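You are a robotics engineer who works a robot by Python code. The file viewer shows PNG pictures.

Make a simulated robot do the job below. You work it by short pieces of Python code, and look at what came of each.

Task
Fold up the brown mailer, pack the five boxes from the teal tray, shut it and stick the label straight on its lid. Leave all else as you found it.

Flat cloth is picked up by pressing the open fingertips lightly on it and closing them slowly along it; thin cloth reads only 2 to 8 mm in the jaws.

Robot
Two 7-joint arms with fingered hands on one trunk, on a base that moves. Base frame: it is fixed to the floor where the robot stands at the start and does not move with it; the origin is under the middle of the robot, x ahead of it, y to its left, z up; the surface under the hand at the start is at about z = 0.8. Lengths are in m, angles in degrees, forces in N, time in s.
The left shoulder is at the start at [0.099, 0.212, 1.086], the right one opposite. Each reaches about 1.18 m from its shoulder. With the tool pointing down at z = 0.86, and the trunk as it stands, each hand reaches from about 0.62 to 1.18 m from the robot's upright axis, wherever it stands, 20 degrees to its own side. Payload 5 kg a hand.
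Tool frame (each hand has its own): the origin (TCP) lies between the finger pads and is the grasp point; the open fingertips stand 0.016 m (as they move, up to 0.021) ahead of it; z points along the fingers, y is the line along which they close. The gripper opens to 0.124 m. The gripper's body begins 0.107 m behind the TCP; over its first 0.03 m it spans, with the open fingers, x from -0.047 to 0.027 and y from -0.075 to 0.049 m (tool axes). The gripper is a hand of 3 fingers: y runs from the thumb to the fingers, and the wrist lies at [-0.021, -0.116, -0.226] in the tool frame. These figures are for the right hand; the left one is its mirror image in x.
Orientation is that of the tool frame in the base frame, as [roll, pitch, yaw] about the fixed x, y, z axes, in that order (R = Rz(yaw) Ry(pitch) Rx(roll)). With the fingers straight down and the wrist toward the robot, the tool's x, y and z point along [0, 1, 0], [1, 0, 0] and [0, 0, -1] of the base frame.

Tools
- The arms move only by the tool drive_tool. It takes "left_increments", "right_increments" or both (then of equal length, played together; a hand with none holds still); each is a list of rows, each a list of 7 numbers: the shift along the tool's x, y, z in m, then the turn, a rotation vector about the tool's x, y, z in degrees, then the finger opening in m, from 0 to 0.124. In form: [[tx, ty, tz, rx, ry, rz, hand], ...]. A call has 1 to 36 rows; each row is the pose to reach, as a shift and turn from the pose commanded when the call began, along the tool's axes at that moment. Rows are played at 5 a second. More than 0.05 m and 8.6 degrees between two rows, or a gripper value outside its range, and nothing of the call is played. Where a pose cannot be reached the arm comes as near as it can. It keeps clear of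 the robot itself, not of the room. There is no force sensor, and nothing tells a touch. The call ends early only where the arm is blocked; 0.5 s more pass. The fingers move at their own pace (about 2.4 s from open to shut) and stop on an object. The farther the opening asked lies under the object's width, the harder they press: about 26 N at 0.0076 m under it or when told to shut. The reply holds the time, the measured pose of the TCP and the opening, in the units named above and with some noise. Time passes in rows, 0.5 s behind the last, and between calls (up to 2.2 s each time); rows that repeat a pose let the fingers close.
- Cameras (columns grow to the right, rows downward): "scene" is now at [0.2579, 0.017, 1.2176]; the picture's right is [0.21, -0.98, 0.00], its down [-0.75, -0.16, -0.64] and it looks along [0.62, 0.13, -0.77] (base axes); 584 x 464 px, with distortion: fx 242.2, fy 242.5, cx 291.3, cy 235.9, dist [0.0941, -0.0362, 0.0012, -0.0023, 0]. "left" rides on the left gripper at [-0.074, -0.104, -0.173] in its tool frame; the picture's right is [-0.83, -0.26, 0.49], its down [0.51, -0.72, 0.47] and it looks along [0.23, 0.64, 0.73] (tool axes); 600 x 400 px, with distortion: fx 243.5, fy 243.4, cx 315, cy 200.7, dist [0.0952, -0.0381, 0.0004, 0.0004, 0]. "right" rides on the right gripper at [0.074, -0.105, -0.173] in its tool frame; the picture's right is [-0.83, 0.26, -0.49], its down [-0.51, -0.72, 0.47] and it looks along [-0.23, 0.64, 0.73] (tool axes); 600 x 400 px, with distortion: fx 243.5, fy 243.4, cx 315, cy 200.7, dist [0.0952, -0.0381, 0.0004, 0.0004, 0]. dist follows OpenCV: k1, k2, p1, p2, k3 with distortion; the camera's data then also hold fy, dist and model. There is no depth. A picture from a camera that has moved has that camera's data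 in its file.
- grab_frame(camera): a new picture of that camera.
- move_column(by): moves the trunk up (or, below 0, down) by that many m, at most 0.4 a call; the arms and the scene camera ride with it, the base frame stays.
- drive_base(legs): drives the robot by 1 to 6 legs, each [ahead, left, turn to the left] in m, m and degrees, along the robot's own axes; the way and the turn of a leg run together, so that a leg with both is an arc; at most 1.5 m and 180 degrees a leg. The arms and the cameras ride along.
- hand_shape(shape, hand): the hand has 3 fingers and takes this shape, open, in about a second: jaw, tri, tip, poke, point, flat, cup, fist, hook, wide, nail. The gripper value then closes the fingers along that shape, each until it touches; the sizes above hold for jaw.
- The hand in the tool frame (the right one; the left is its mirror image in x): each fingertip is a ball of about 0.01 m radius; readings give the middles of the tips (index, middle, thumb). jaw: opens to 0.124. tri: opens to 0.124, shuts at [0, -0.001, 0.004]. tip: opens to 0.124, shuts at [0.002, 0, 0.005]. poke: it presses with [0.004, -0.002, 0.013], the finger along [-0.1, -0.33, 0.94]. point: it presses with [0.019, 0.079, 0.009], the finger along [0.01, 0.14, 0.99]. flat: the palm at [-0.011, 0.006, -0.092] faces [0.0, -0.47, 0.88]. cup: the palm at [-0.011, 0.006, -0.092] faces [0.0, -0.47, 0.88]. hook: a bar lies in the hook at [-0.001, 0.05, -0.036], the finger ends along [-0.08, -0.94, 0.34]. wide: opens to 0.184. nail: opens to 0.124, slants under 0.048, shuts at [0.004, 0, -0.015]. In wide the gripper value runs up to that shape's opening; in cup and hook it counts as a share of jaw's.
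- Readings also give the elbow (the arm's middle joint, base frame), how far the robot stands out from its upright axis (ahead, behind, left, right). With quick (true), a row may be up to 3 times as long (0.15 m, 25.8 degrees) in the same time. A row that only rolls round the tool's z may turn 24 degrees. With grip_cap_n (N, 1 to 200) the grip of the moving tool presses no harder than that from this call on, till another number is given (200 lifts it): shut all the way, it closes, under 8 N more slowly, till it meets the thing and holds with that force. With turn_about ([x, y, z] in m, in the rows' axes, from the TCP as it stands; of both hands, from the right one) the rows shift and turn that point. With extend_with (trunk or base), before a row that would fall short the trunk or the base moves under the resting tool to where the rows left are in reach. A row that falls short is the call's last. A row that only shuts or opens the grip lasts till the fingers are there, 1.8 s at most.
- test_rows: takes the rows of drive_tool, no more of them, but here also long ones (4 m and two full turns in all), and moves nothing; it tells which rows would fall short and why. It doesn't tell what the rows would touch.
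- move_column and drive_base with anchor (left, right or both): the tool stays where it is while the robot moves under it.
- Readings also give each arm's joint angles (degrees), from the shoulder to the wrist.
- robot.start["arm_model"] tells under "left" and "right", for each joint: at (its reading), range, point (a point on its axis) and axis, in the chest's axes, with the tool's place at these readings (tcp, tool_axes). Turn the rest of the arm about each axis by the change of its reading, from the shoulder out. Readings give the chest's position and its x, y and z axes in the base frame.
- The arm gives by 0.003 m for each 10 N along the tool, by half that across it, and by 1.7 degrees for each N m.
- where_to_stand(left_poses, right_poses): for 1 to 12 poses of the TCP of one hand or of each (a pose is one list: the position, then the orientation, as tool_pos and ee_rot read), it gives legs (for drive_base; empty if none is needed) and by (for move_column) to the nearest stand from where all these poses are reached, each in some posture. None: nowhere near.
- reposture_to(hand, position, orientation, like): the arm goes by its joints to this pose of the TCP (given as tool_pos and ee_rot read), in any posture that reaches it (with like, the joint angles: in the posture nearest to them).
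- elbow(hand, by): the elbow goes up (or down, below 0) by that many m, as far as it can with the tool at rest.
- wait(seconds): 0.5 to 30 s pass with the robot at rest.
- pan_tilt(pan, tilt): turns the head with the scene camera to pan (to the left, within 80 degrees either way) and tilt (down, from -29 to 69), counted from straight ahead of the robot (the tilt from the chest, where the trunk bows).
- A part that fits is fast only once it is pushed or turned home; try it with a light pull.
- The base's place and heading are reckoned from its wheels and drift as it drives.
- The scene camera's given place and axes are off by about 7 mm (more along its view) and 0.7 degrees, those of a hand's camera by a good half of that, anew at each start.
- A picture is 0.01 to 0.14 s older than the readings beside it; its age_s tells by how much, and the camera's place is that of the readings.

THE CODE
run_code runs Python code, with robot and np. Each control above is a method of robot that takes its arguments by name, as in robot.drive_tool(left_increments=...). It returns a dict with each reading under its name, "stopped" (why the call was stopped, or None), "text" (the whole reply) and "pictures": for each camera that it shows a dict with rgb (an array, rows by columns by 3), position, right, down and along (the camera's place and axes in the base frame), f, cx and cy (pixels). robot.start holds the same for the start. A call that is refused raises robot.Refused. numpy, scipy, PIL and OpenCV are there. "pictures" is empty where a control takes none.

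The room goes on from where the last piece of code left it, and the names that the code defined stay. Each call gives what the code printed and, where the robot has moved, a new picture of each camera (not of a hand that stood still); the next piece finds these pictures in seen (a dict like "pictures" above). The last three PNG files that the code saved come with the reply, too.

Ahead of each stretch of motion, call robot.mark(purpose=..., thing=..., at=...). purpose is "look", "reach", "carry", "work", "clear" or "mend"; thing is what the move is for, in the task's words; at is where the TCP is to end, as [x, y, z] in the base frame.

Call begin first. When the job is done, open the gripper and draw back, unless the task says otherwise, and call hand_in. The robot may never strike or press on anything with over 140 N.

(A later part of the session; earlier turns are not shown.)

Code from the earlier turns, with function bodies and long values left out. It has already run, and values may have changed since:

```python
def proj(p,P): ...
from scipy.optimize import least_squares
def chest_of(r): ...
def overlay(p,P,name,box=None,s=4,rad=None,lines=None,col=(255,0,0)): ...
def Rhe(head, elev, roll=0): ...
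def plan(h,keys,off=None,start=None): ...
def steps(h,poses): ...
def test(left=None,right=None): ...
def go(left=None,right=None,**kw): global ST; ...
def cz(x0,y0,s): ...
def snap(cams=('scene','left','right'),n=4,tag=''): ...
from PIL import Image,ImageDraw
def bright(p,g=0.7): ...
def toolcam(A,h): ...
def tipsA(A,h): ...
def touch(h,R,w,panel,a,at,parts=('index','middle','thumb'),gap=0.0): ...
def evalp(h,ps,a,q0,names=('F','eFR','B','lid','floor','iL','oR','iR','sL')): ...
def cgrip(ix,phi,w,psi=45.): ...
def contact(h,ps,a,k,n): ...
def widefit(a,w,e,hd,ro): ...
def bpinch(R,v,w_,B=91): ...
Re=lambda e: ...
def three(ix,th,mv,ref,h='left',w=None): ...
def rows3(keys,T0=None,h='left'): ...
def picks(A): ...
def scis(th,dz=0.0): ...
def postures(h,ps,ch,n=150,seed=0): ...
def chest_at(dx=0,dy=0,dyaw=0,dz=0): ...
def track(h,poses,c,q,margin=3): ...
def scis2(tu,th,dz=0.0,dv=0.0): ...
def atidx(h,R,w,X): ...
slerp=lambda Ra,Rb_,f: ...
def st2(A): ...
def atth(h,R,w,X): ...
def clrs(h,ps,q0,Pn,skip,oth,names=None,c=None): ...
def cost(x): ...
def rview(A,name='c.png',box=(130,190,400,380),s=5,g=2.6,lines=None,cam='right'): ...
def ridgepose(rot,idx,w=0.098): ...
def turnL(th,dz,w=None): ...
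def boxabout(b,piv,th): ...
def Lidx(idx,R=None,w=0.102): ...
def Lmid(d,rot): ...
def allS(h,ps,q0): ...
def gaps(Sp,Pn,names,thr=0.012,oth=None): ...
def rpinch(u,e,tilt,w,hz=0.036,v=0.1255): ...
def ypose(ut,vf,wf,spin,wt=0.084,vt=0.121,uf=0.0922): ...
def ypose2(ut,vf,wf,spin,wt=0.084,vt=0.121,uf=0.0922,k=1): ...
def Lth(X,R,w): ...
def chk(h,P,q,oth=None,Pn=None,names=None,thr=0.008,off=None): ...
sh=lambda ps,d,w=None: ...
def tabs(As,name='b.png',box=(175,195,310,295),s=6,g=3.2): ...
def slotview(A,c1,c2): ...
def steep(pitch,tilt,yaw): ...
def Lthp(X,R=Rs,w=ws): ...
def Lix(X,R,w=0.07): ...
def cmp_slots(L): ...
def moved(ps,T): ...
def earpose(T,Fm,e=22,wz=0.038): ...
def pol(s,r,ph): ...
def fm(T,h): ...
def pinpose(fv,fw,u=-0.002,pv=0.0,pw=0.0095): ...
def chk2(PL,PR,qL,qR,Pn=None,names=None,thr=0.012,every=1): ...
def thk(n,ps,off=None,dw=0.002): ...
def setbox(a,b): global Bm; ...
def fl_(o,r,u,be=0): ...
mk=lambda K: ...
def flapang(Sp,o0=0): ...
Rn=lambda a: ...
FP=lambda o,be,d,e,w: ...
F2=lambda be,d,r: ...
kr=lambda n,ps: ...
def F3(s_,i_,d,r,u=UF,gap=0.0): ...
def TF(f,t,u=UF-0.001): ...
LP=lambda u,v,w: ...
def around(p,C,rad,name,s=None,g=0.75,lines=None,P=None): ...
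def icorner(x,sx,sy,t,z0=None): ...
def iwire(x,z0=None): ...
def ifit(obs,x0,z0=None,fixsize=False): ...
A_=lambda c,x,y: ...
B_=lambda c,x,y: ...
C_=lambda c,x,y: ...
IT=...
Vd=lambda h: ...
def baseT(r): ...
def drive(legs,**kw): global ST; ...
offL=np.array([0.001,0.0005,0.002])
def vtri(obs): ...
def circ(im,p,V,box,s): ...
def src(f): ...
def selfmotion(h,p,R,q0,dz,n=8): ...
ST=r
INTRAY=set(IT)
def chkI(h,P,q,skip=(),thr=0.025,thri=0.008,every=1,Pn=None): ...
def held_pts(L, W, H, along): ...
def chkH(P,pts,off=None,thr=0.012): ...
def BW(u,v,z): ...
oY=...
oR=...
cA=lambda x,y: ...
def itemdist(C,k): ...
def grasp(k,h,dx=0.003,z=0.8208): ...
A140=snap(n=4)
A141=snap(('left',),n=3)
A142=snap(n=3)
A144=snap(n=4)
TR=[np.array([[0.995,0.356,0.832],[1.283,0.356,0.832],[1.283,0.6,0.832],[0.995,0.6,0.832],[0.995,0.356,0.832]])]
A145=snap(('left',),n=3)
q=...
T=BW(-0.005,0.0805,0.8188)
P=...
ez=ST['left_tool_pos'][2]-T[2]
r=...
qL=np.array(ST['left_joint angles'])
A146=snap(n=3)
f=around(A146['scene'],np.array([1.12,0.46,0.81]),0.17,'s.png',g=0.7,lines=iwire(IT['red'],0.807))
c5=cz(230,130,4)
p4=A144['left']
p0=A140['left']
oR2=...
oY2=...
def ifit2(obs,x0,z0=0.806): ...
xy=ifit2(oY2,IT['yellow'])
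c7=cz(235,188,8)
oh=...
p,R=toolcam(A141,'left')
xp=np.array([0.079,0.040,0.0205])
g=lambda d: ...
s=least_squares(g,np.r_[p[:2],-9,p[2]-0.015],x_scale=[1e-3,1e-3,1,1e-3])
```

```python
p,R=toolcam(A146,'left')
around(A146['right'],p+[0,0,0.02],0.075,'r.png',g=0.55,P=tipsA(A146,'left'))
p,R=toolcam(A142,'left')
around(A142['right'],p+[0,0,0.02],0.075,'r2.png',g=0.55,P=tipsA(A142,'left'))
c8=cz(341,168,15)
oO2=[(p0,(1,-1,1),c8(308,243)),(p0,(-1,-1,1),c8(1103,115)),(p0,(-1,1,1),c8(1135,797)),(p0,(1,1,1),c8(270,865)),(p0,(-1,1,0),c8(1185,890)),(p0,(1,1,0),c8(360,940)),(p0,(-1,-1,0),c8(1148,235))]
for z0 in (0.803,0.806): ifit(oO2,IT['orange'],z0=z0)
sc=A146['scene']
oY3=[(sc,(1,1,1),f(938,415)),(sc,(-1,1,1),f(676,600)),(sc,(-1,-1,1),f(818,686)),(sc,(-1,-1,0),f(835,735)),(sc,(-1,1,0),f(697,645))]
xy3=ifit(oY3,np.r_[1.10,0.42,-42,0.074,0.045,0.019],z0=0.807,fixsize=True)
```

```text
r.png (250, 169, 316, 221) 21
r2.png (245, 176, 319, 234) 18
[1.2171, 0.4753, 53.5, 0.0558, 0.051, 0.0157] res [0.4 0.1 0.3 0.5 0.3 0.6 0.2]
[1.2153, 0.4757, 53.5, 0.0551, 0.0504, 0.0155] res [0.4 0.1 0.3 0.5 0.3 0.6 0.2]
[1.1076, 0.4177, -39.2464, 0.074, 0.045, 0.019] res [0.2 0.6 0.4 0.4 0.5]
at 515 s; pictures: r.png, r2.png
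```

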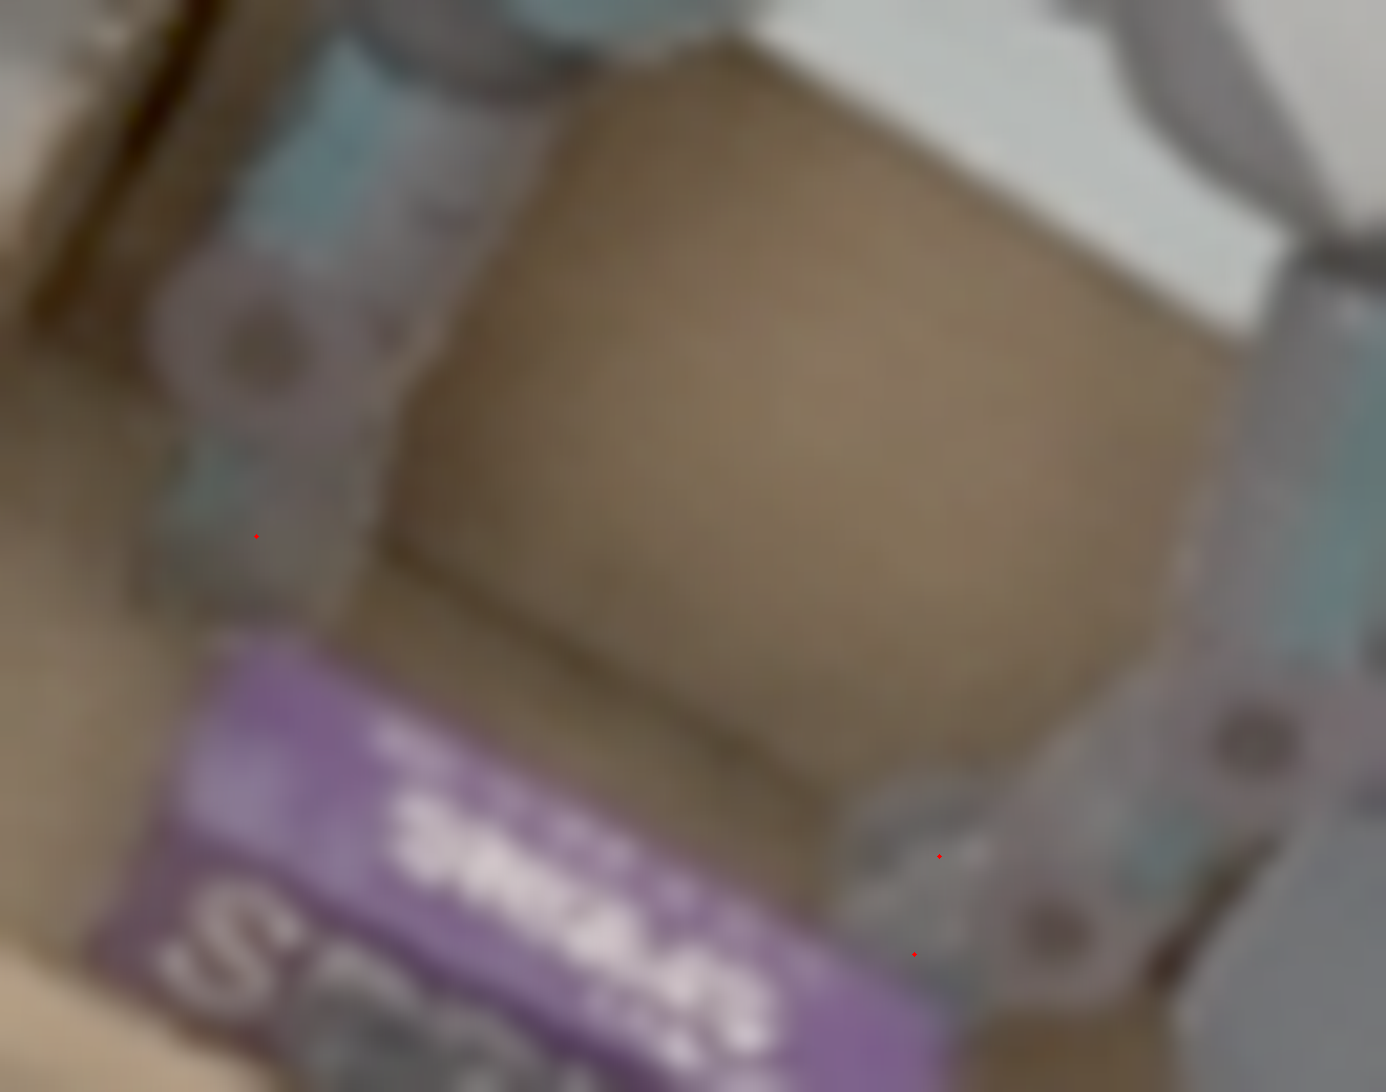

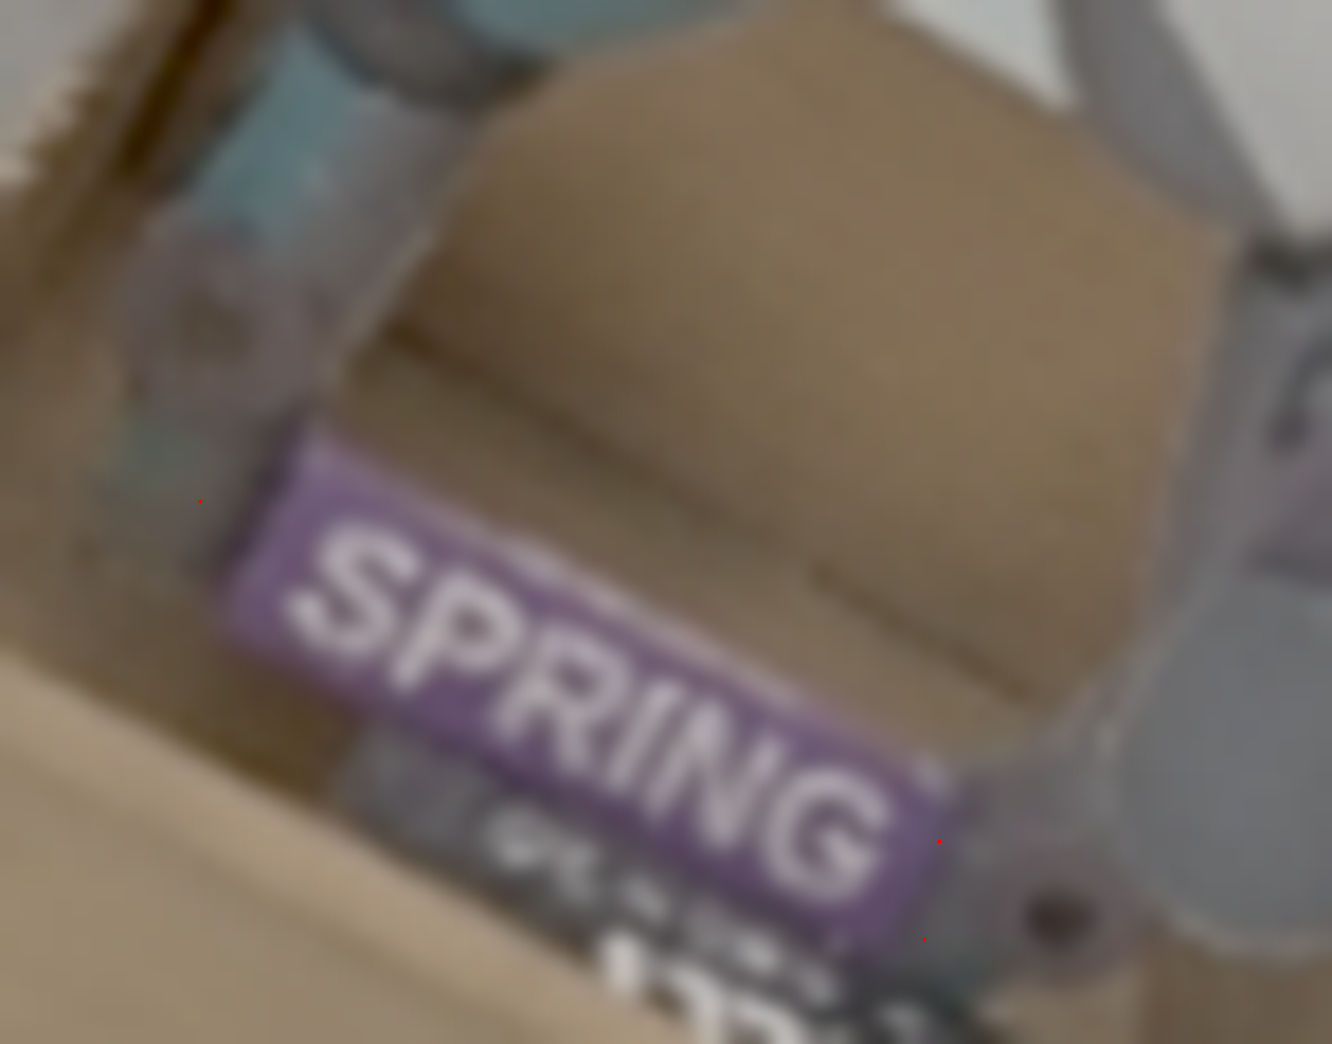

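```python
IT['yellow']=np.array([1.1065,0.4160,-39.5,0.074,0.045,0.019]); INTRAY.add('yellow'); ZT=0.805
IT['orange']=np.array([1.2158,0.4756,53.5,0.0553,0.0506,0.0156]); IT['red']=np.array([1.033,0.4055,-76.5,0.0705,0.0397,0.017])
def grasp(k,h,dx=0.003,z=0.8185,e=88.8):
    R=Rhe(h,e,0); return np.array([IT[k][0],IT[k][1],z])-dx*R[:,0]-offL,R
G,Rg=grasp('yellow',-39.5)
P=plan('left',[(6,T+[-0.004,0.0,0.075],Rhe(-10,96,0),0.07),(5,[0.705,0.365,0.905],Rhe(-38,92,0),0.08),(4,[0.765,0.49,0.905],Vd(-39),0.089),(6,[0.98,0.49,0.895],Vd(-39),0.093),(5,G+[-0.004,0.005,0.045],Rg,0.093)])
qe=chkI('left',P,qL,every=2,thr=0.03,thri=0.012)
P2=plan('left',[(5,G,Rg,0.093)],start=P[-1]); chkI('left',P2,qe,every=2,thr=0.04); test(P+P2)
```

```text
0 [17, 22, -25, 137, 0, -93, 32] 0.0 [0.71, 0.274, 0.836] el [0.29, 0.54, 0.86] {'mi-lid': 12, 'mi-sL': 12, 'mi-iL': 12}
2 [21, 21, -24, 139, 5, -100, 30] 0.0 [0.709, 0.274, 0.867] el [0.32, 0.53, 0.86] {}
4 [23, 22, -23, 140, 11, -103, 27] 0.0 [0.707, 0.274, 0.888] el [0.34, 0.54, 0.86] {}
6 [24, 24, -21, 140, 17, -102, 22] 0.0 [0.707, 0.28, 0.898] el [0.35, 0.55, 0.87] {}
8 [22, 31, -14, 140, 33, -94, 10] 0.0 [0.706, 0.317, 0.904] el [0.33, 0.61, 0.9] {'mi-sL': 12, 'mi-iL': 12}
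10 [18, 37, -5, 138, 46, -87, -2] 0.0 [0.706, 0.366, 0.907] el [0.31, 0.66, 0.92] {}
12 [14, 41, 5, 133, 55, -83, -10] 0.0 [0.726, 0.44, 0.907] el [0.28, 0.69, 0.95] {}
14 [17, 42, 7, 125, 60, -81, -17] 0.0 [0.766, 0.49, 0.907] el [0.3, 0.7, 0.96] {}
16 [26, 41, 1, 117, 59, -82, -18] 0.0 [0.827, 0.49, 0.906] el [0.36, 0.69, 0.95] {}
18 [37, 38, -5, 106, 57, -82, -21] 0.0 [0.909, 0.49, 0.902] el [0.43, 0.66, 0.96] {}
20 [46, 35, -9, 94, 56, -81, -26] 0.0 [0.981, 0.49, 0.897] el [0.49, 0.64, 0.97] {}
22 [53, 31, -13, 85, 54, -79, -28] 0.0 [1.035, 0.475, 0.888] el [0.54, 0.61, 0.98] {}
24 [57, 26, -16, 77, 51, -76, -30] 0.0 [1.081, 0.44, 0.872] el [0.58, 0.57, 0.99] {}
25 [59, 24, -17, 73, 50, -74, -31] 0.0 [1.101, 0.419, 0.864] el [0.59, 0.56, 0.99] {}
0 [59, 24, -17, 73, 50, -73, -31] 0.0 [1.101, 0.418, 0.857] el [0.59, 0.55, 0.99] {}
2 [59, 23, -17, 71, 50, -71, -33] 0.0 [1.103, 0.416, 0.835] el [0.59, 0.55, 0.98] {'in-tray': 6}
4 [58, 23, -17, 69, 50, -70, -34] 0.0 [1.105, 0.414, 0.818] el [0.59, 0.55, 0.98] {'in-table': 5, 'in-tray': 2, 'mi-table': 5, 'th-table': 3, 'th-red': 5}
left 31 rows, max step [0.044 7.649]
every row is in reach
left fingertips at the last pose, as now bent (base frame): [[1.13, 0.383, 0.814], [1.146, 0.401, 0.814], [1.074, 0.44, 0.813]]
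at 515 s; pictures: scene
```

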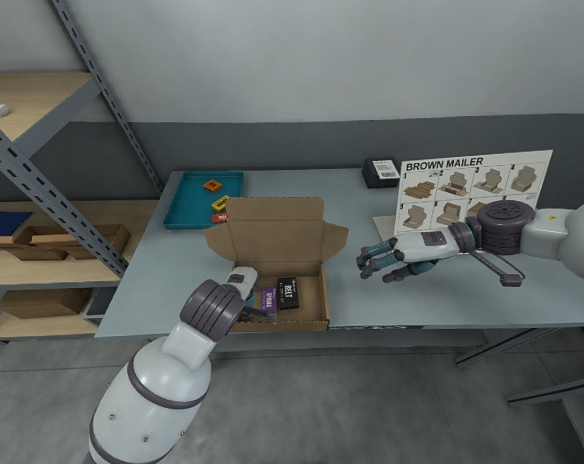

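```python
robot.mark(purpose='mend',thing='yellow box that fell back into the tray, grip again',at=(G+offL).round(3).tolist())
r=go(P)
qL=np.array(ST['left_joint angles']); ch=chest_of(ST)
A147=snap(('left','scene'),n=4)
L=[l for k in INTRAY for l in iwire(IT[k],0.805)]+TR
overlay(bright(A147['left'],0.7),None,'l.png',(270,170,520,400),5,lines=L); c9=cz(270,170,5)
```

```text
left pos [1.1021 0.4205 0.8634] err mm [2.5 2.3 1.9] rot err [-0.2  0.1 -0.2] w 0.0912 jaw q [ 60.  25. -19.  73.  52. -73. -30.] elb [0.59 0.57 1.  ]
right pos [ 0.718  -0.0449  0.9455] err mm [1.7 3.9 1.5] rot err [ 0.4  0.3 -0.2] w 0.0484 jaw q [ 114.   75. -124.  117.  -20.   40.   76.] elb [ 0.44 -0.5   1.3 ]
t 520.7 stopped None
["left joints allow a turn about the tool's z of: [70.0, -180.0]"]
at 521 s; pictures: scene, left, l.png
```

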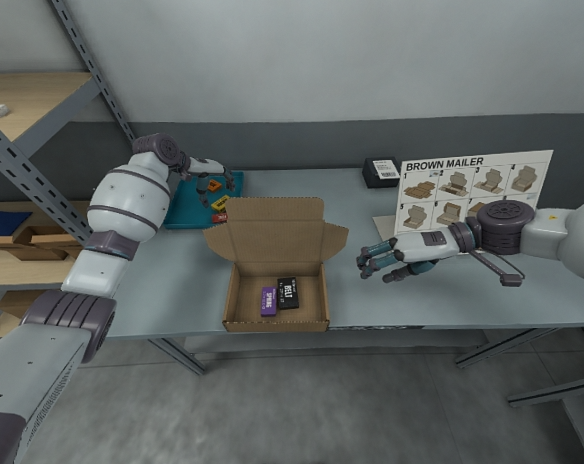

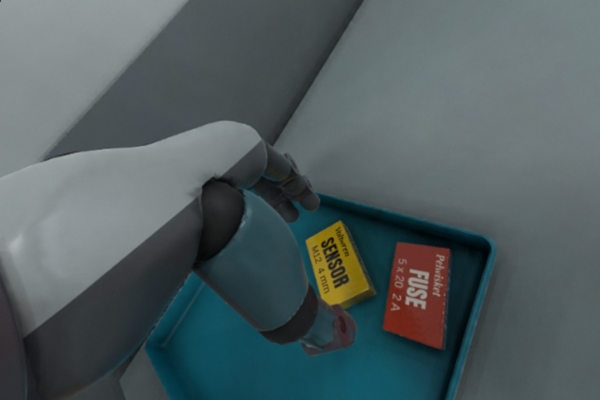

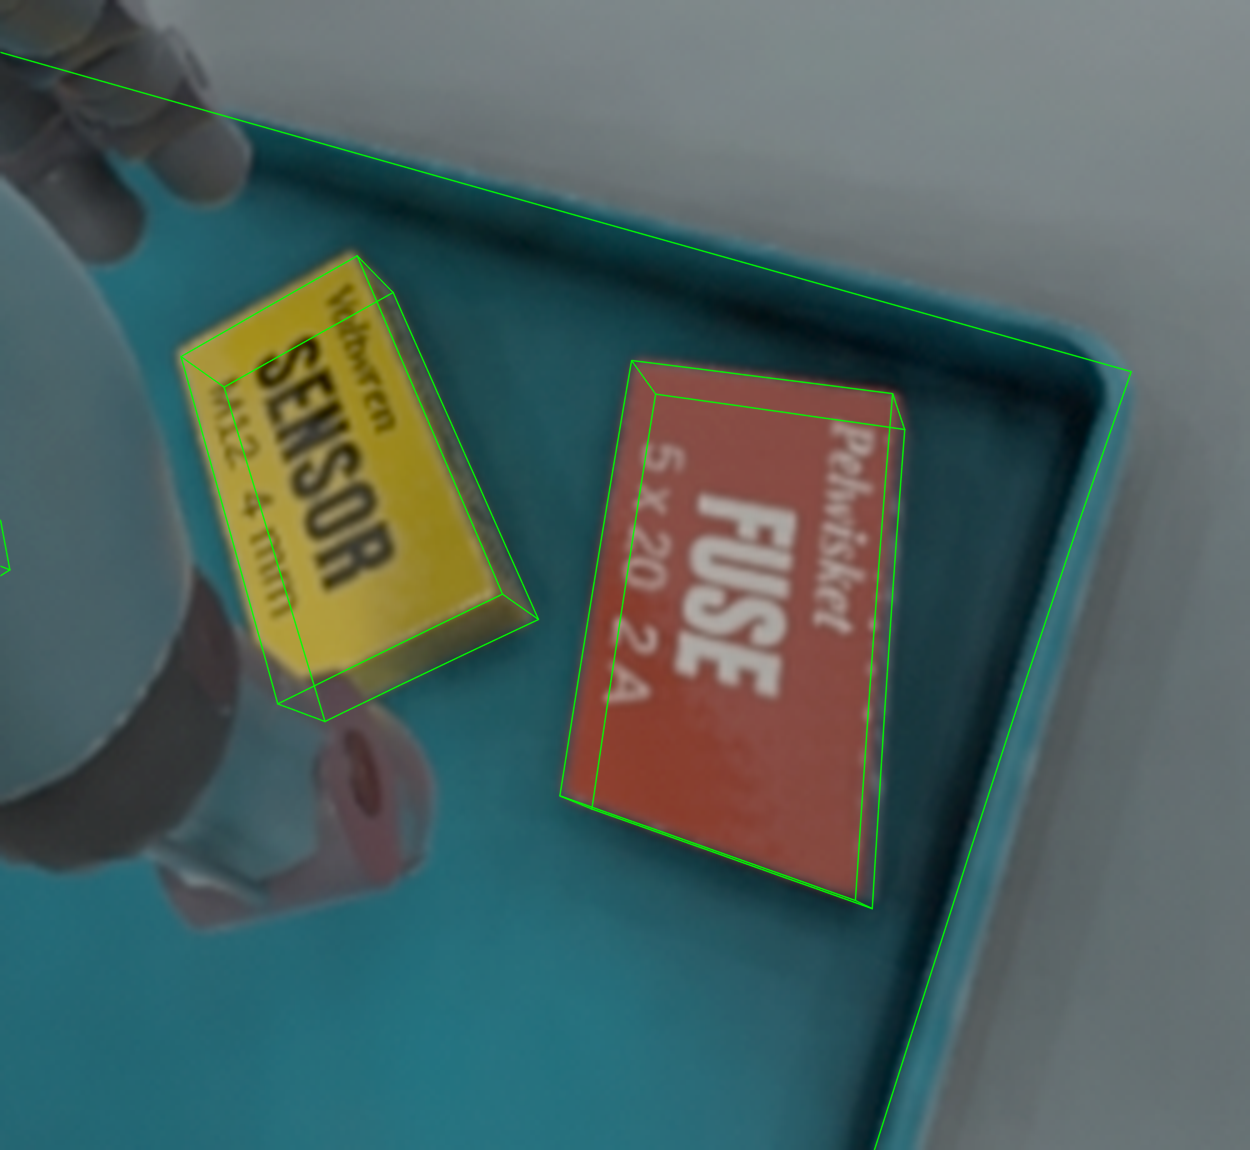

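```python
G=G+[0.0,-0.0005,-0.002]
P2=plan('left',[(5,G,Rg,0.090)])
r=go(P2); print(ST['left_fingertips']); A148=snap(('left',),n=2)
r=go([[G,Rg,0.058]]*2); print(ST['left_fingertips']); A149=snap(('left',),n=2)
robot.mark(purpose='carry',thing='yellow box into the mailer',at=(T+offL).round(3).tolist())
P=plan('left',[(4,G+[-0.008,0.010,0.04],Rg,None)])
r=go(P); print(ST['left_fingertips'])
qL=np.array(ST['left_joint angles']); ch=chest_of(ST)
A150=snap(('left',),n=3)
def strip(As,box=(280,190,390,330),s=4,name='l.png',cam='left'):
    im=np.hstack([bright(A[cam],0.6)['rgb'][box[1]:box[3],box[0]:box[2]] for A in As])
    Image.fromarray(np.clip(im,0,255).astype(np.uint8)).resize((im.shape[1]*s,im.shape[0]*s),Image.BICUBIC).save(name)
strip([A148,A149,A150,A145])
```

```text
left pos [1.1067 0.4143 0.8192] err mm [3.1 1.6 4.7] rot err [ 0.1  0.3 -0. ] w 0.0897 jaw q [ 59.  24. -20.  68.  51. -69. -33.] elb [0.59 0.55 0.99]
right pos [ 0.7161 -0.0466  0.9466] err mm [-0.2  2.2  2.6] rot err [ 0.4  0.2 -0.3] w 0.0484 jaw q [ 114.   75. -124.  117.  -20.   40.   76.] elb [ 0.44 -0.5   1.3 ]
t 522.2 stopped None
["left joints allow a turn about the tool's z of: [60.0, -170.0]"]
[[-0.0099, 0.0548, 0.0055], [0.0165, 0.0552, 0.0052], [0.0001, -0.0573, 0.0024]]
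left pos [1.1054 0.4151 0.8197] err mm [1.8 2.4 5.2] rot err [ 0.4  0.5 -0.1] w 0.0688 jaw q [ 59.  24. -20.  68.  51. -69. -33.] elb [0.59 0.56 0.99]
right pos [ 0.7162 -0.0463  0.9468] err mm [-0.1  2.5  2.8] rot err [ 0.4  0.2 -0.3] w 0.0484 jaw q [ 114.   75. -124.  117.  -20.   40.   76.] elb [ 0.44 -0.5   1.3 ]
t 523.4 stopped None
["left joints allow a turn about the tool's z of: [60.0, -170.0]"]
[[-0.0091, 0.0404, 0.0053], [0.015, 0.0406, 0.0045], [0.0001, -0.0501, 0.0036]]
left pos [1.096  0.4247 0.8572] err mm [0.4 2.  2.7] rot err [-0.1 -0.1 -0.2] w 0.0662 jaw q [ 59.  26. -19.  73.  52. -72. -31.] elb [0.59 0.57 0.99]
right pos [ 0.717  -0.0464  0.9454] err mm [0.7 2.4 1.4] rot err [ 0.4  0.3 -0.2] w 0.0484 jaw q [ 114.   75. -124.  117.  -20.   40.   76.] elb [ 0.44 -0.5   1.3 ]
t 524.7 stopped None
["left joints allow a turn about the tool's z of: [80.0, -180.0]"]
[[-0.0082, 0.0409, 0.0055], [0.0162, 0.0404, 0.0052], [0.0002, -0.049, 0.0044]]
at 525 s; pictures: scene, left, l.png
```

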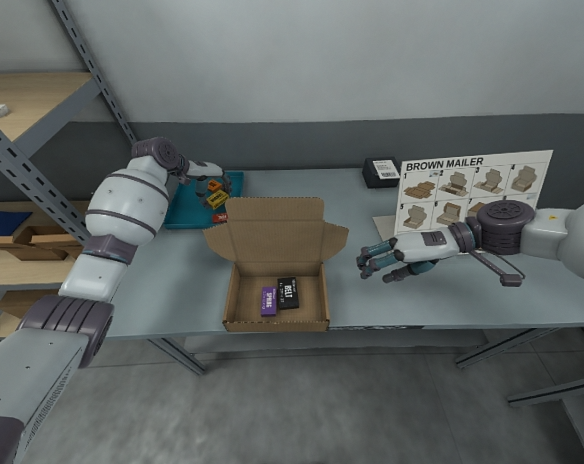

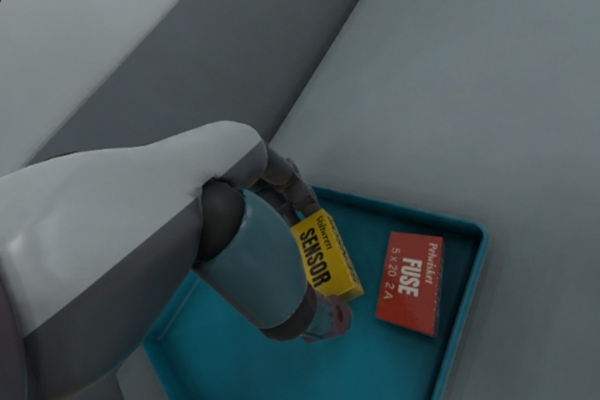

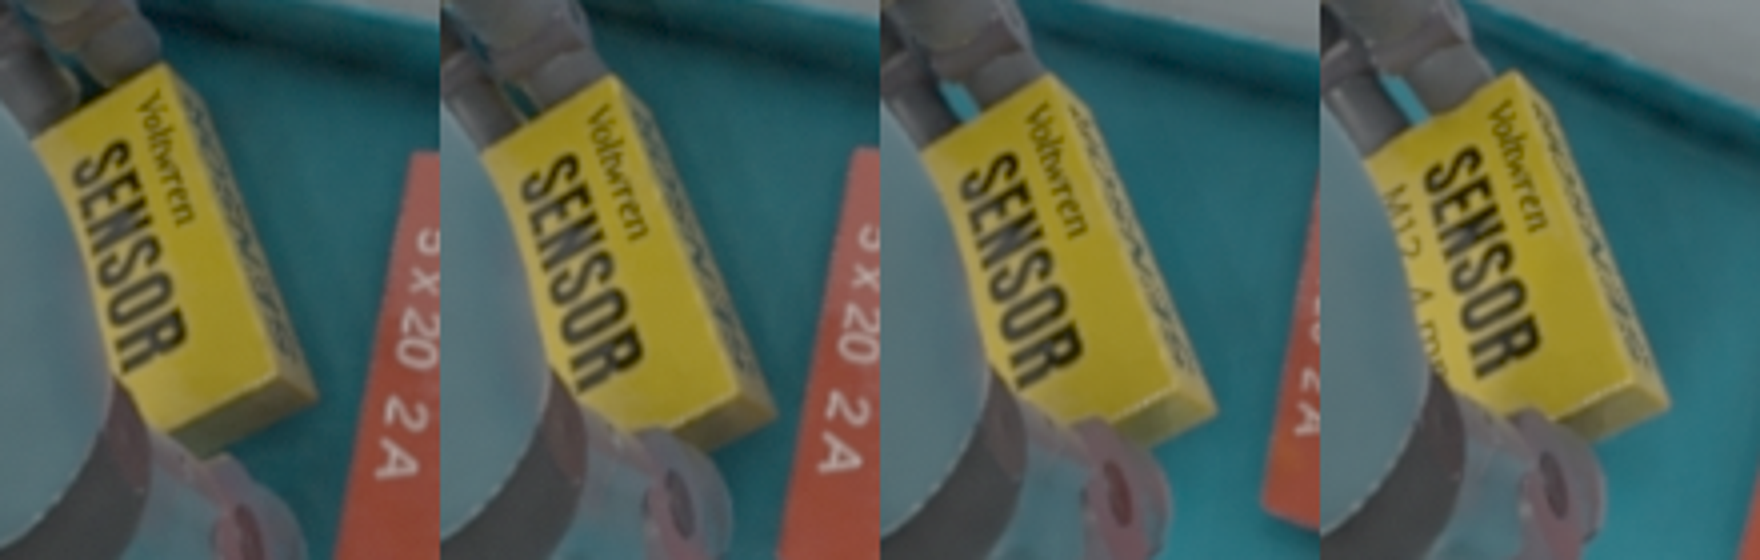

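```python
T=BW(-0.0035,0.0755,0.8185)
P=plan('left',[(3,[1.01,0.475,0.862],Rhe(-39,89,0),None),(6,[0.765,0.485,0.885],Vd(-39),None),(4,[0.705,0.365,0.905],Rhe(-38,92,0),None),(5,T+[-0.004,0.0,0.079],Rhe(-10,96,0),None),(7,T,Rhe(0,88.8,0),None)])
chkI('left',[[p,R,0.075] for p,R,w in P],qL,skip=['yellow'],every=3,thri=0.012); chkH(P,held_pts(.075,.045,.02,True)+[0.003,-0.004,-0.002]); print(steps('left',P))
```

```text
0 [56, 28, -17, 78, 53, -73, -30] 0.0 [1.071, 0.446, 0.859] el [0.56, 0.59, 0.98] {}
3 [44, 36, -12, 95, 56, -76, -25] 0.0 [0.973, 0.479, 0.867] el [0.48, 0.65, 0.96] {}
6 [26, 44, -4, 116, 59, -75, -17] 0.0 [0.834, 0.484, 0.878] el [0.35, 0.71, 0.97] {}
9 [13, 46, 4, 128, 59, -76, -12] 0.0 [0.745, 0.471, 0.893] el [0.28, 0.72, 0.98] {}
12 [18, 40, -8, 138, 46, -84, 1] 0.0 [0.706, 0.366, 0.907] el [0.31, 0.68, 0.94] {}
15 [25, 29, -20, 140, 25, -98, 20] 0.0 [0.707, 0.292, 0.903] el [0.35, 0.6, 0.89] {}
18 [26, 24, -25, 140, 12, -104, 30] 0.0 [0.709, 0.269, 0.893] el [0.36, 0.55, 0.87] {'mi-lid': 11}
21 [22, 23, -27, 138, 5, -99, 33] 0.0 [0.711, 0.269, 0.864] el [0.33, 0.55, 0.86] {'mi-lid': 9}
24 [16, 25, -28, 136, -3, -88, 37] 0.0 [0.712, 0.269, 0.818] el [0.28, 0.56, 0.87] {'in-floor': 2, 'mi-floor': 2, 'mi-B': 8, 'mi-lid': 10, 'th-floor': 0, 'th-F': 10, 'in-table': 4, 'mi-table': 4, 'th-table': 3}
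held 24 {'floor': 0}
(np.float64(0.04809167623845978), np.float64(7.7105555241923005))
at 525 s; pictures: none, as the robot has not moved
```

```python
r=go(P)
A151=snap(('left',),n=2)
ez=ST['left_tool_pos'][2]-T[2]
if not r['stopped'] and ez<0.005 and ST['left_width']>0.063:
    INTRAY.discard('yellow')
    robot.mark(purpose='clear',thing='yellow box in the mailer',at=(T+offL+[0,0,0.08]).round(3).tolist())
    r=go([[T,Rhe(0,88.8,0),0.084]]*2)
qL=np.array(ST['left_joint angles']); ch=chest_of(ST)
A152=snap(n=3); strip([A150,A151,A152])
```

```text
left pos [0.7121 0.2707 0.8199] err mm [0.6 1.9 3.4] rot err [ 0.3 -0.  -0.3] w 0.0652 jaw q [ 15.  24. -27. 136.  -3. -88.  35.] elb [0.28 0.55 0.86]
right pos [ 0.7168 -0.0464  0.9456] err mm [0.5 2.4 1.6] rot err [ 0.4  0.2 -0.3] w 0.0484 jaw q [ 114.   75. -124.  117.  -20.   40.   76.] elb [ 0.44 -0.5   1.3 ]
t 530.1 stopped None
["left joints allow a turn about the tool's z of: [290.0, -90.0]"]
left pos [0.7121 0.2706 0.8184] err mm [0.6 1.8 1.9] rot err [ 0.1  0.1 -0.4] w 0.0872 jaw q [ 15.  24. -27. 136.  -3. -88.  35.] elb [0.28 0.55 0.86]
right pos [ 0.7169 -0.0464  0.9453] err mm [0.6 2.4 1.3] rot err [ 0.4  0.3 -0.2] w 0.0484 jaw q [ 114.   75. -124.  117.  -20.   40.   76.] elb [ 0.44 -0.5   1.3 ]
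t 532.0 stopped None
["left joints allow a turn about the tool's z of: [290.0, -90.0]"]
at 532 s; pictures: scene, left, l.png
```

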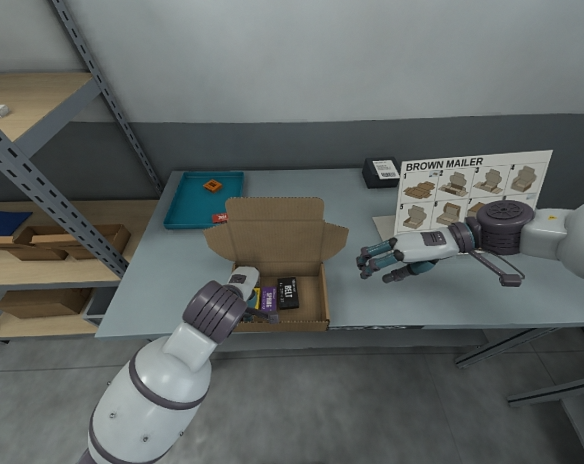

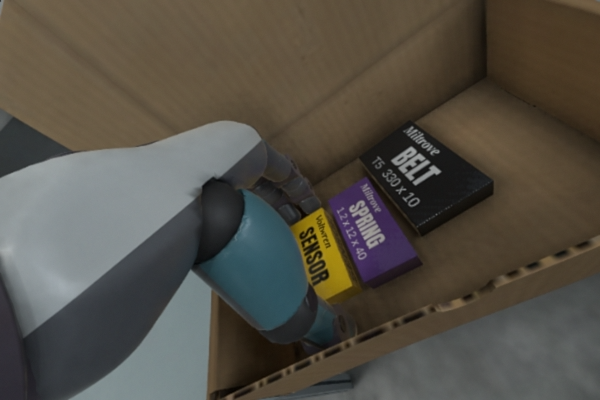

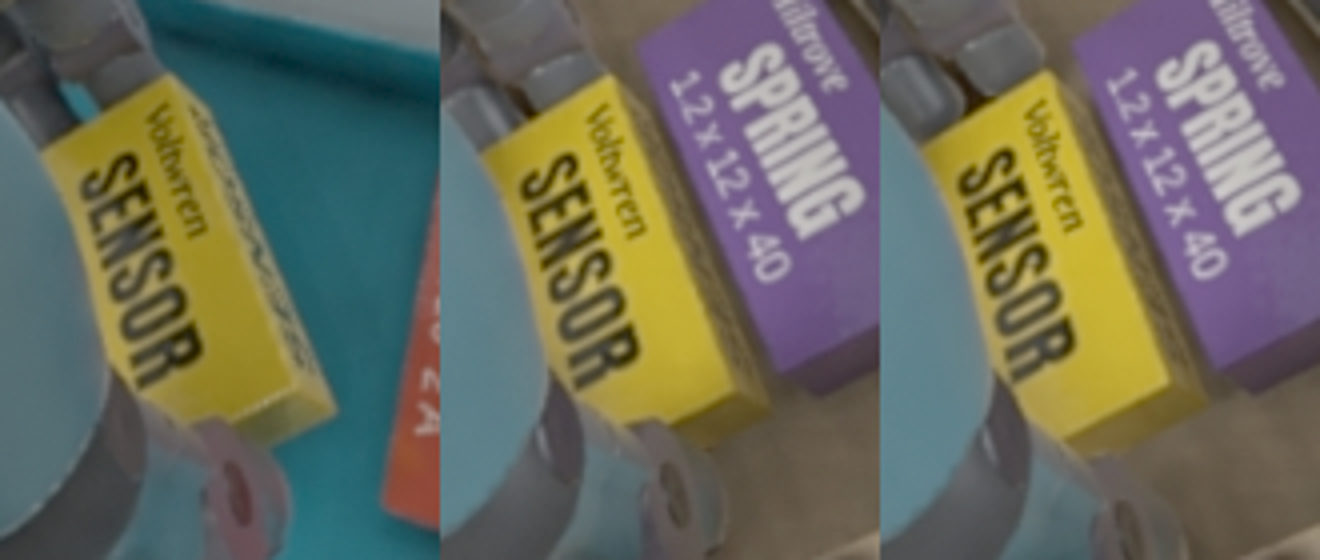

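```python
G,Rg=grasp('orange',-36.5,z=0.8160)
Ty=T.copy()
P=plan('left',[(6,T+[-0.004,0.0,0.075],Rhe(-10,96,0),0.082),(5,[0.705,0.365,0.905],Rhe(-38,92,0),0.075),(4,[0.765,0.49,0.905],Vd(-37),0.07),(6,[0.98,0.495,0.895],Vd(-36.5),0.066),(6,G+[-0.008,0.003,0.04],Rg,0.066)])
qe=chkI('left',P,qL,every=2,thr=0.03,thri=0.012)
P2=plan('left',[(5,G,Rg,0.066)],start=P[-1]); chkI('left',P2,qe,every=2,thr=0.04); test(P+P2)
```

```text
0 [17, 23, -27, 137, -1, -93, 34] 0.0 [0.712, 0.269, 0.836] el [0.3, 0.54, 0.86] {'mi-B': 7, 'mi-lid': 7, 'th-F': 8}
2 [22, 22, -26, 138, 5, -100, 32] 0.0 [0.71, 0.269, 0.866] el [0.33, 0.54, 0.86] {'mi-lid': 7}
4 [24, 23, -25, 139, 11, -103, 29] 0.0 [0.709, 0.269, 0.887] el [0.35, 0.54, 0.87] {'mi-lid': 9}
6 [25, 25, -23, 140, 18, -102, 24] 0.0 [0.708, 0.275, 0.898] el [0.36, 0.56, 0.87] {'mi-lid': 11}
8 [23, 32, -15, 140, 33, -93, 11] 0.0 [0.707, 0.314, 0.904] el [0.34, 0.62, 0.9] {}
10 [18, 38, -6, 138, 46, -86, 0] 0.0 [0.706, 0.366, 0.907] el [0.31, 0.67, 0.93] {}
12 [14, 42, 3, 133, 54, -81, -8] 0.0 [0.726, 0.439, 0.907] el [0.28, 0.7, 0.95] {}
14 [16, 44, 6, 126, 59, -79, -14] 0.0 [0.766, 0.49, 0.907] el [0.3, 0.71, 0.97] {}
16 [25, 43, 1, 118, 58, -80, -15] 0.0 [0.824, 0.493, 0.906] el [0.35, 0.7, 0.96] {}
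18 [36, 40, -5, 107, 57, -80, -18] 0.0 [0.902, 0.495, 0.902] el [0.42, 0.67, 0.96] {}
20 [46, 36, -10, 95, 55, -79, -23] 0.0 [0.981, 0.496, 0.897] el [0.49, 0.65, 0.97] {}
22 [55, 31, -14, 81, 53, -77, -28] 0.0 [1.055, 0.493, 0.888] el [0.55, 0.61, 0.99] {}
24 [64, 26, -17, 64, 52, -73, -35] 0.0 [1.13, 0.486, 0.874] el [0.61, 0.57, 1.02] {}
26 [76, 19, -18, 40, 52, -65, -45] 0.0 [1.206, 0.476, 0.856] el [0.68, 0.52, 1.08] {}
0 [76, 19, -18, 39, 52, -64, -46] 0.0 [1.207, 0.476, 0.85] el [0.68, 0.52, 1.08] {}
2 [77, 18, -18, 34, 52, -62, -49] 0.0 [1.211, 0.474, 0.831] el [0.69, 0.51, 1.09] {'in-orange': 6, 'mi-orange': 6}
4 [78, 17, -18, 30, 53, -60, -51] 0.0 [1.214, 0.473, 0.816] el [0.69, 0.5, 1.1] {'in-table': 2, 'mi-table': 2, 'mi-tray': 1, 'th-table': 1, 'in-orange': 8, 'mi-orange': 8, 'th-orange': 7}
left 32 rows, max step [0.043 7.76 ]
every row is in reach
left fingertips at the last pose, as now bent (base frame): [[1.251, 0.435, 0.812], [1.266, 0.455, 0.812], [1.169, 0.507, 0.811]]
at 532 s; pictures: scene
```

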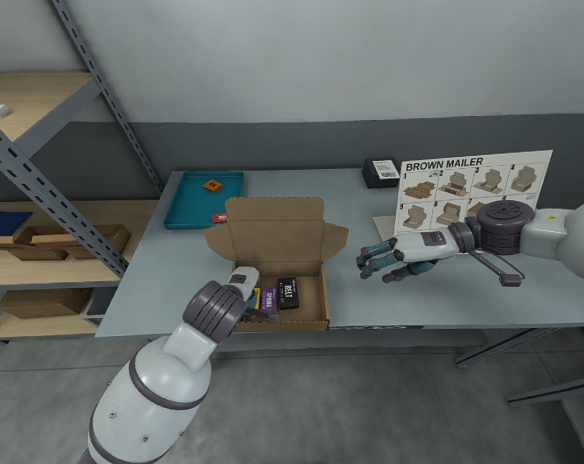

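```python
robot.mark(purpose='reach',thing='orange box in the teal tray',at=(G+offL).round(3).tolist())
r=go(P)
qL=np.array(ST['left_joint angles']); ch=chest_of(ST)
A153=snap(('left','scene'),n=4)
L=[l for k in INTRAY for l in iwire(IT[k],0.805)]+TR
overlay(bright(A153['left'],0.7),None,'l.png',(250,110,450,340),5,lines=L); c9=cz(250,110,5)
```

```text
left pos [1.2075 0.4772 0.8561] err mm [2.5 1.5 2.1] rot err [-0.1  0.1 -0.2] w 0.066 jaw q [ 77.  20. -21.  39.  54. -64. -45.] elb [0.68 0.52 1.09]
right pos [ 0.7166 -0.046   0.9458] err mm [0.3 2.8 1.8] rot err [ 0.4  0.2 -0.3] w 0.0484 jaw q [ 114.   75. -124.  117.  -20.   40.   76.] elb [ 0.44 -0.5   1.3 ]
t 538.0 stopped None
["left joints allow a turn about the tool's z of: [10.0, -120.0]"]
at 538 s; pictures: scene, left, l.png
```

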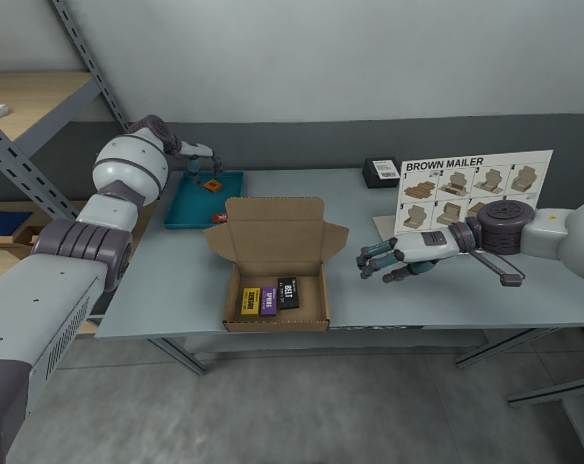

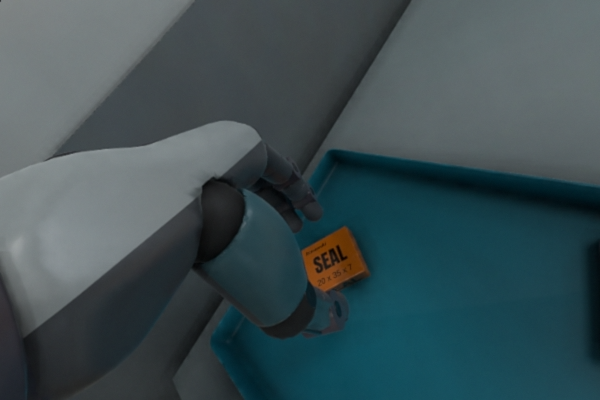

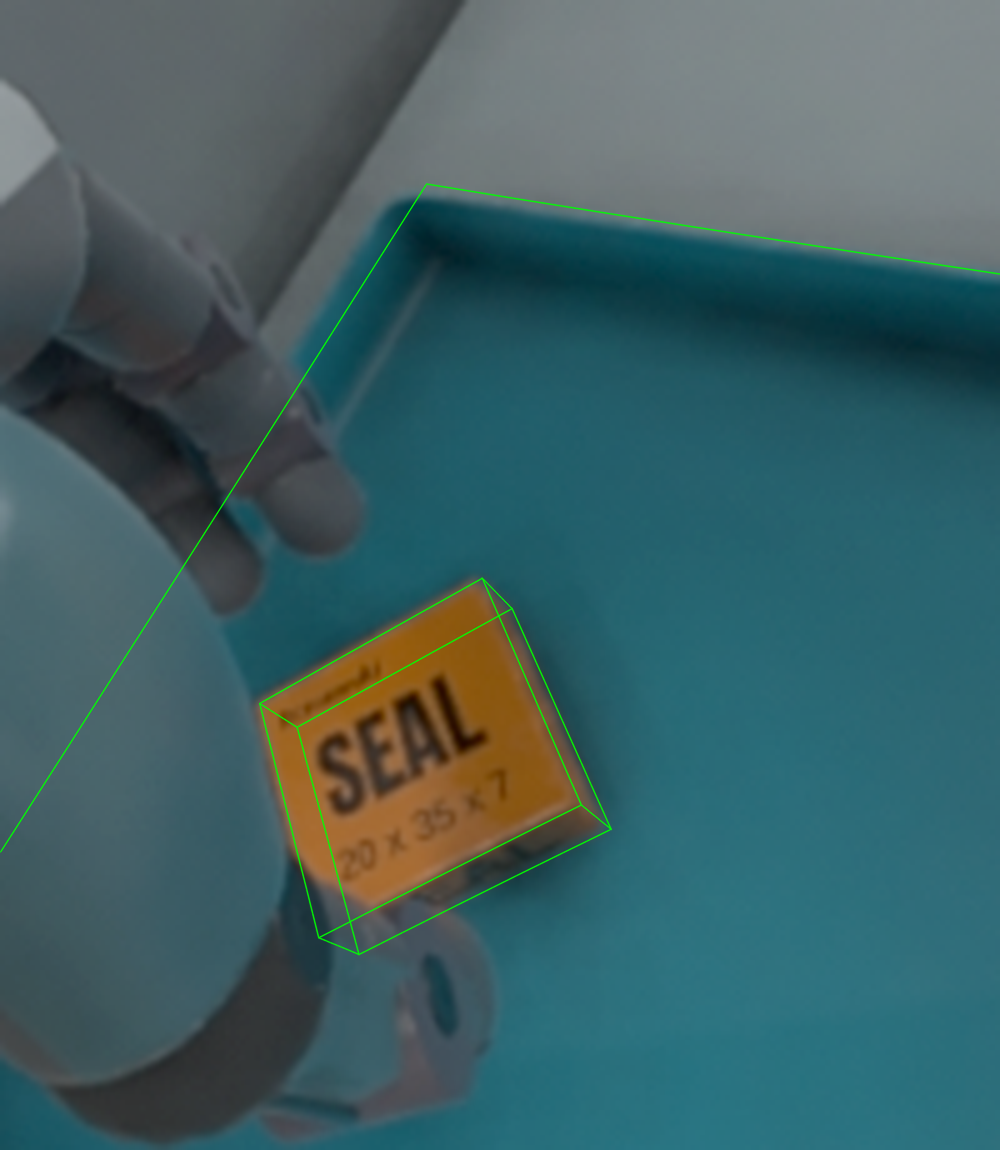

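```python
G=G+[-0.001,0.0,0.0008]
P2=plan('left',[(5,G,Rg,0.062)])
r=go(P2); print(ST['left_fingertips']); A154=snap(('left',),n=2)
r=go([[G,Rg,0.035]]*2,grip_cap_n=6); print(ST['left_fingertips']); A155=snap(('left',),n=2)
T=BW(0.0,-0.022,0.8362)
robot.mark(purpose='carry',thing='orange box into the mailer',at=(T+offL).round(3).tolist())
P=plan('left',[(4,G+[-0.02,0.003,0.028],Rg,None)])
r=go(P); print(ST['left_fingertips'])
qL=np.array(ST['left_joint angles']); ch=chest_of(ST)
A156=snap(('left',),n=3)
strip([A154,A155,A156],s=5)
```

```text
left pos [1.2134 0.4745 0.8205] err mm [1.4 1.8 5.7] rot err [ 0.1  0.2 -0.2] w 0.0626 jaw q [ 79.  17. -20.  29.  55. -60. -51.] elb [0.7 0.5 1.1]
right pos [ 0.7173 -0.0459  0.9453] err mm [1.  2.9 1.3] rot err [ 0.4  0.2 -0.3] w 0.0484 jaw q [ 114.   75. -124.  117.  -20.   40.   76.] elb [ 0.44 -0.5   1.3 ]
t 539.5 stopped None
["left joints allow a turn about the tool's z of: [0.0, -110.0]"]
[[-0.0083, 0.0406, 0.0045], [0.0154, 0.041, 0.0047], [0.0003, -0.0423, 0.0033]]
left pos [1.2143 0.4743 0.8204] err mm [2.3 1.6 5.6] rot err [ 0.2  0.2 -0.2] w 0.0432 jaw q [ 79.  17. -20.  30.  55. -60. -51.] elb [0.7 0.5 1.1]
right pos [ 0.7175 -0.0456  0.9455] err mm [1.2 3.2 1.5] rot err [ 0.4  0.2 -0.3] w 0.0484 jaw q [ 114.   75. -124.  117.  -20.   40.   76.] elb [ 0.44 -0.5   1.3 ]
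t 541.1 stopped None
["left joints allow a turn about the tool's z of: [0.0, -110.0]"]
[[-0.008, 0.0288, 0.004], [0.0153, 0.029, 0.0048], [0.0002, -0.0381, 0.0041]]
left pos [1.1927 0.4756 0.8445] err mm [ 0.7 -0.1  1.7] rot err [-0.1 -0.1 -0.2] w 0.0429 jaw q [ 74.  21. -20.  44.  54. -65. -43.] elb [0.67 0.53 1.07]
right pos [ 0.7178 -0.0465  0.9455] err mm [1.5 2.3 1.5] rot err [ 0.4  0.2 -0.3] w 0.0484 jaw q [ 114.   75. -124.  117.  -20.   40.   76.] elb [ 0.44 -0.5   1.3 ]
t 542.3 stopped None
["left joints allow a turn about the tool's z of: [20.0, -130.0]"]
[[-0.008, 0.0288, 0.004], [0.0158, 0.0289, 0.0056], [0.0001, -0.0372, 0.0044]]
at 542 s; pictures: scene, left, l.png
```

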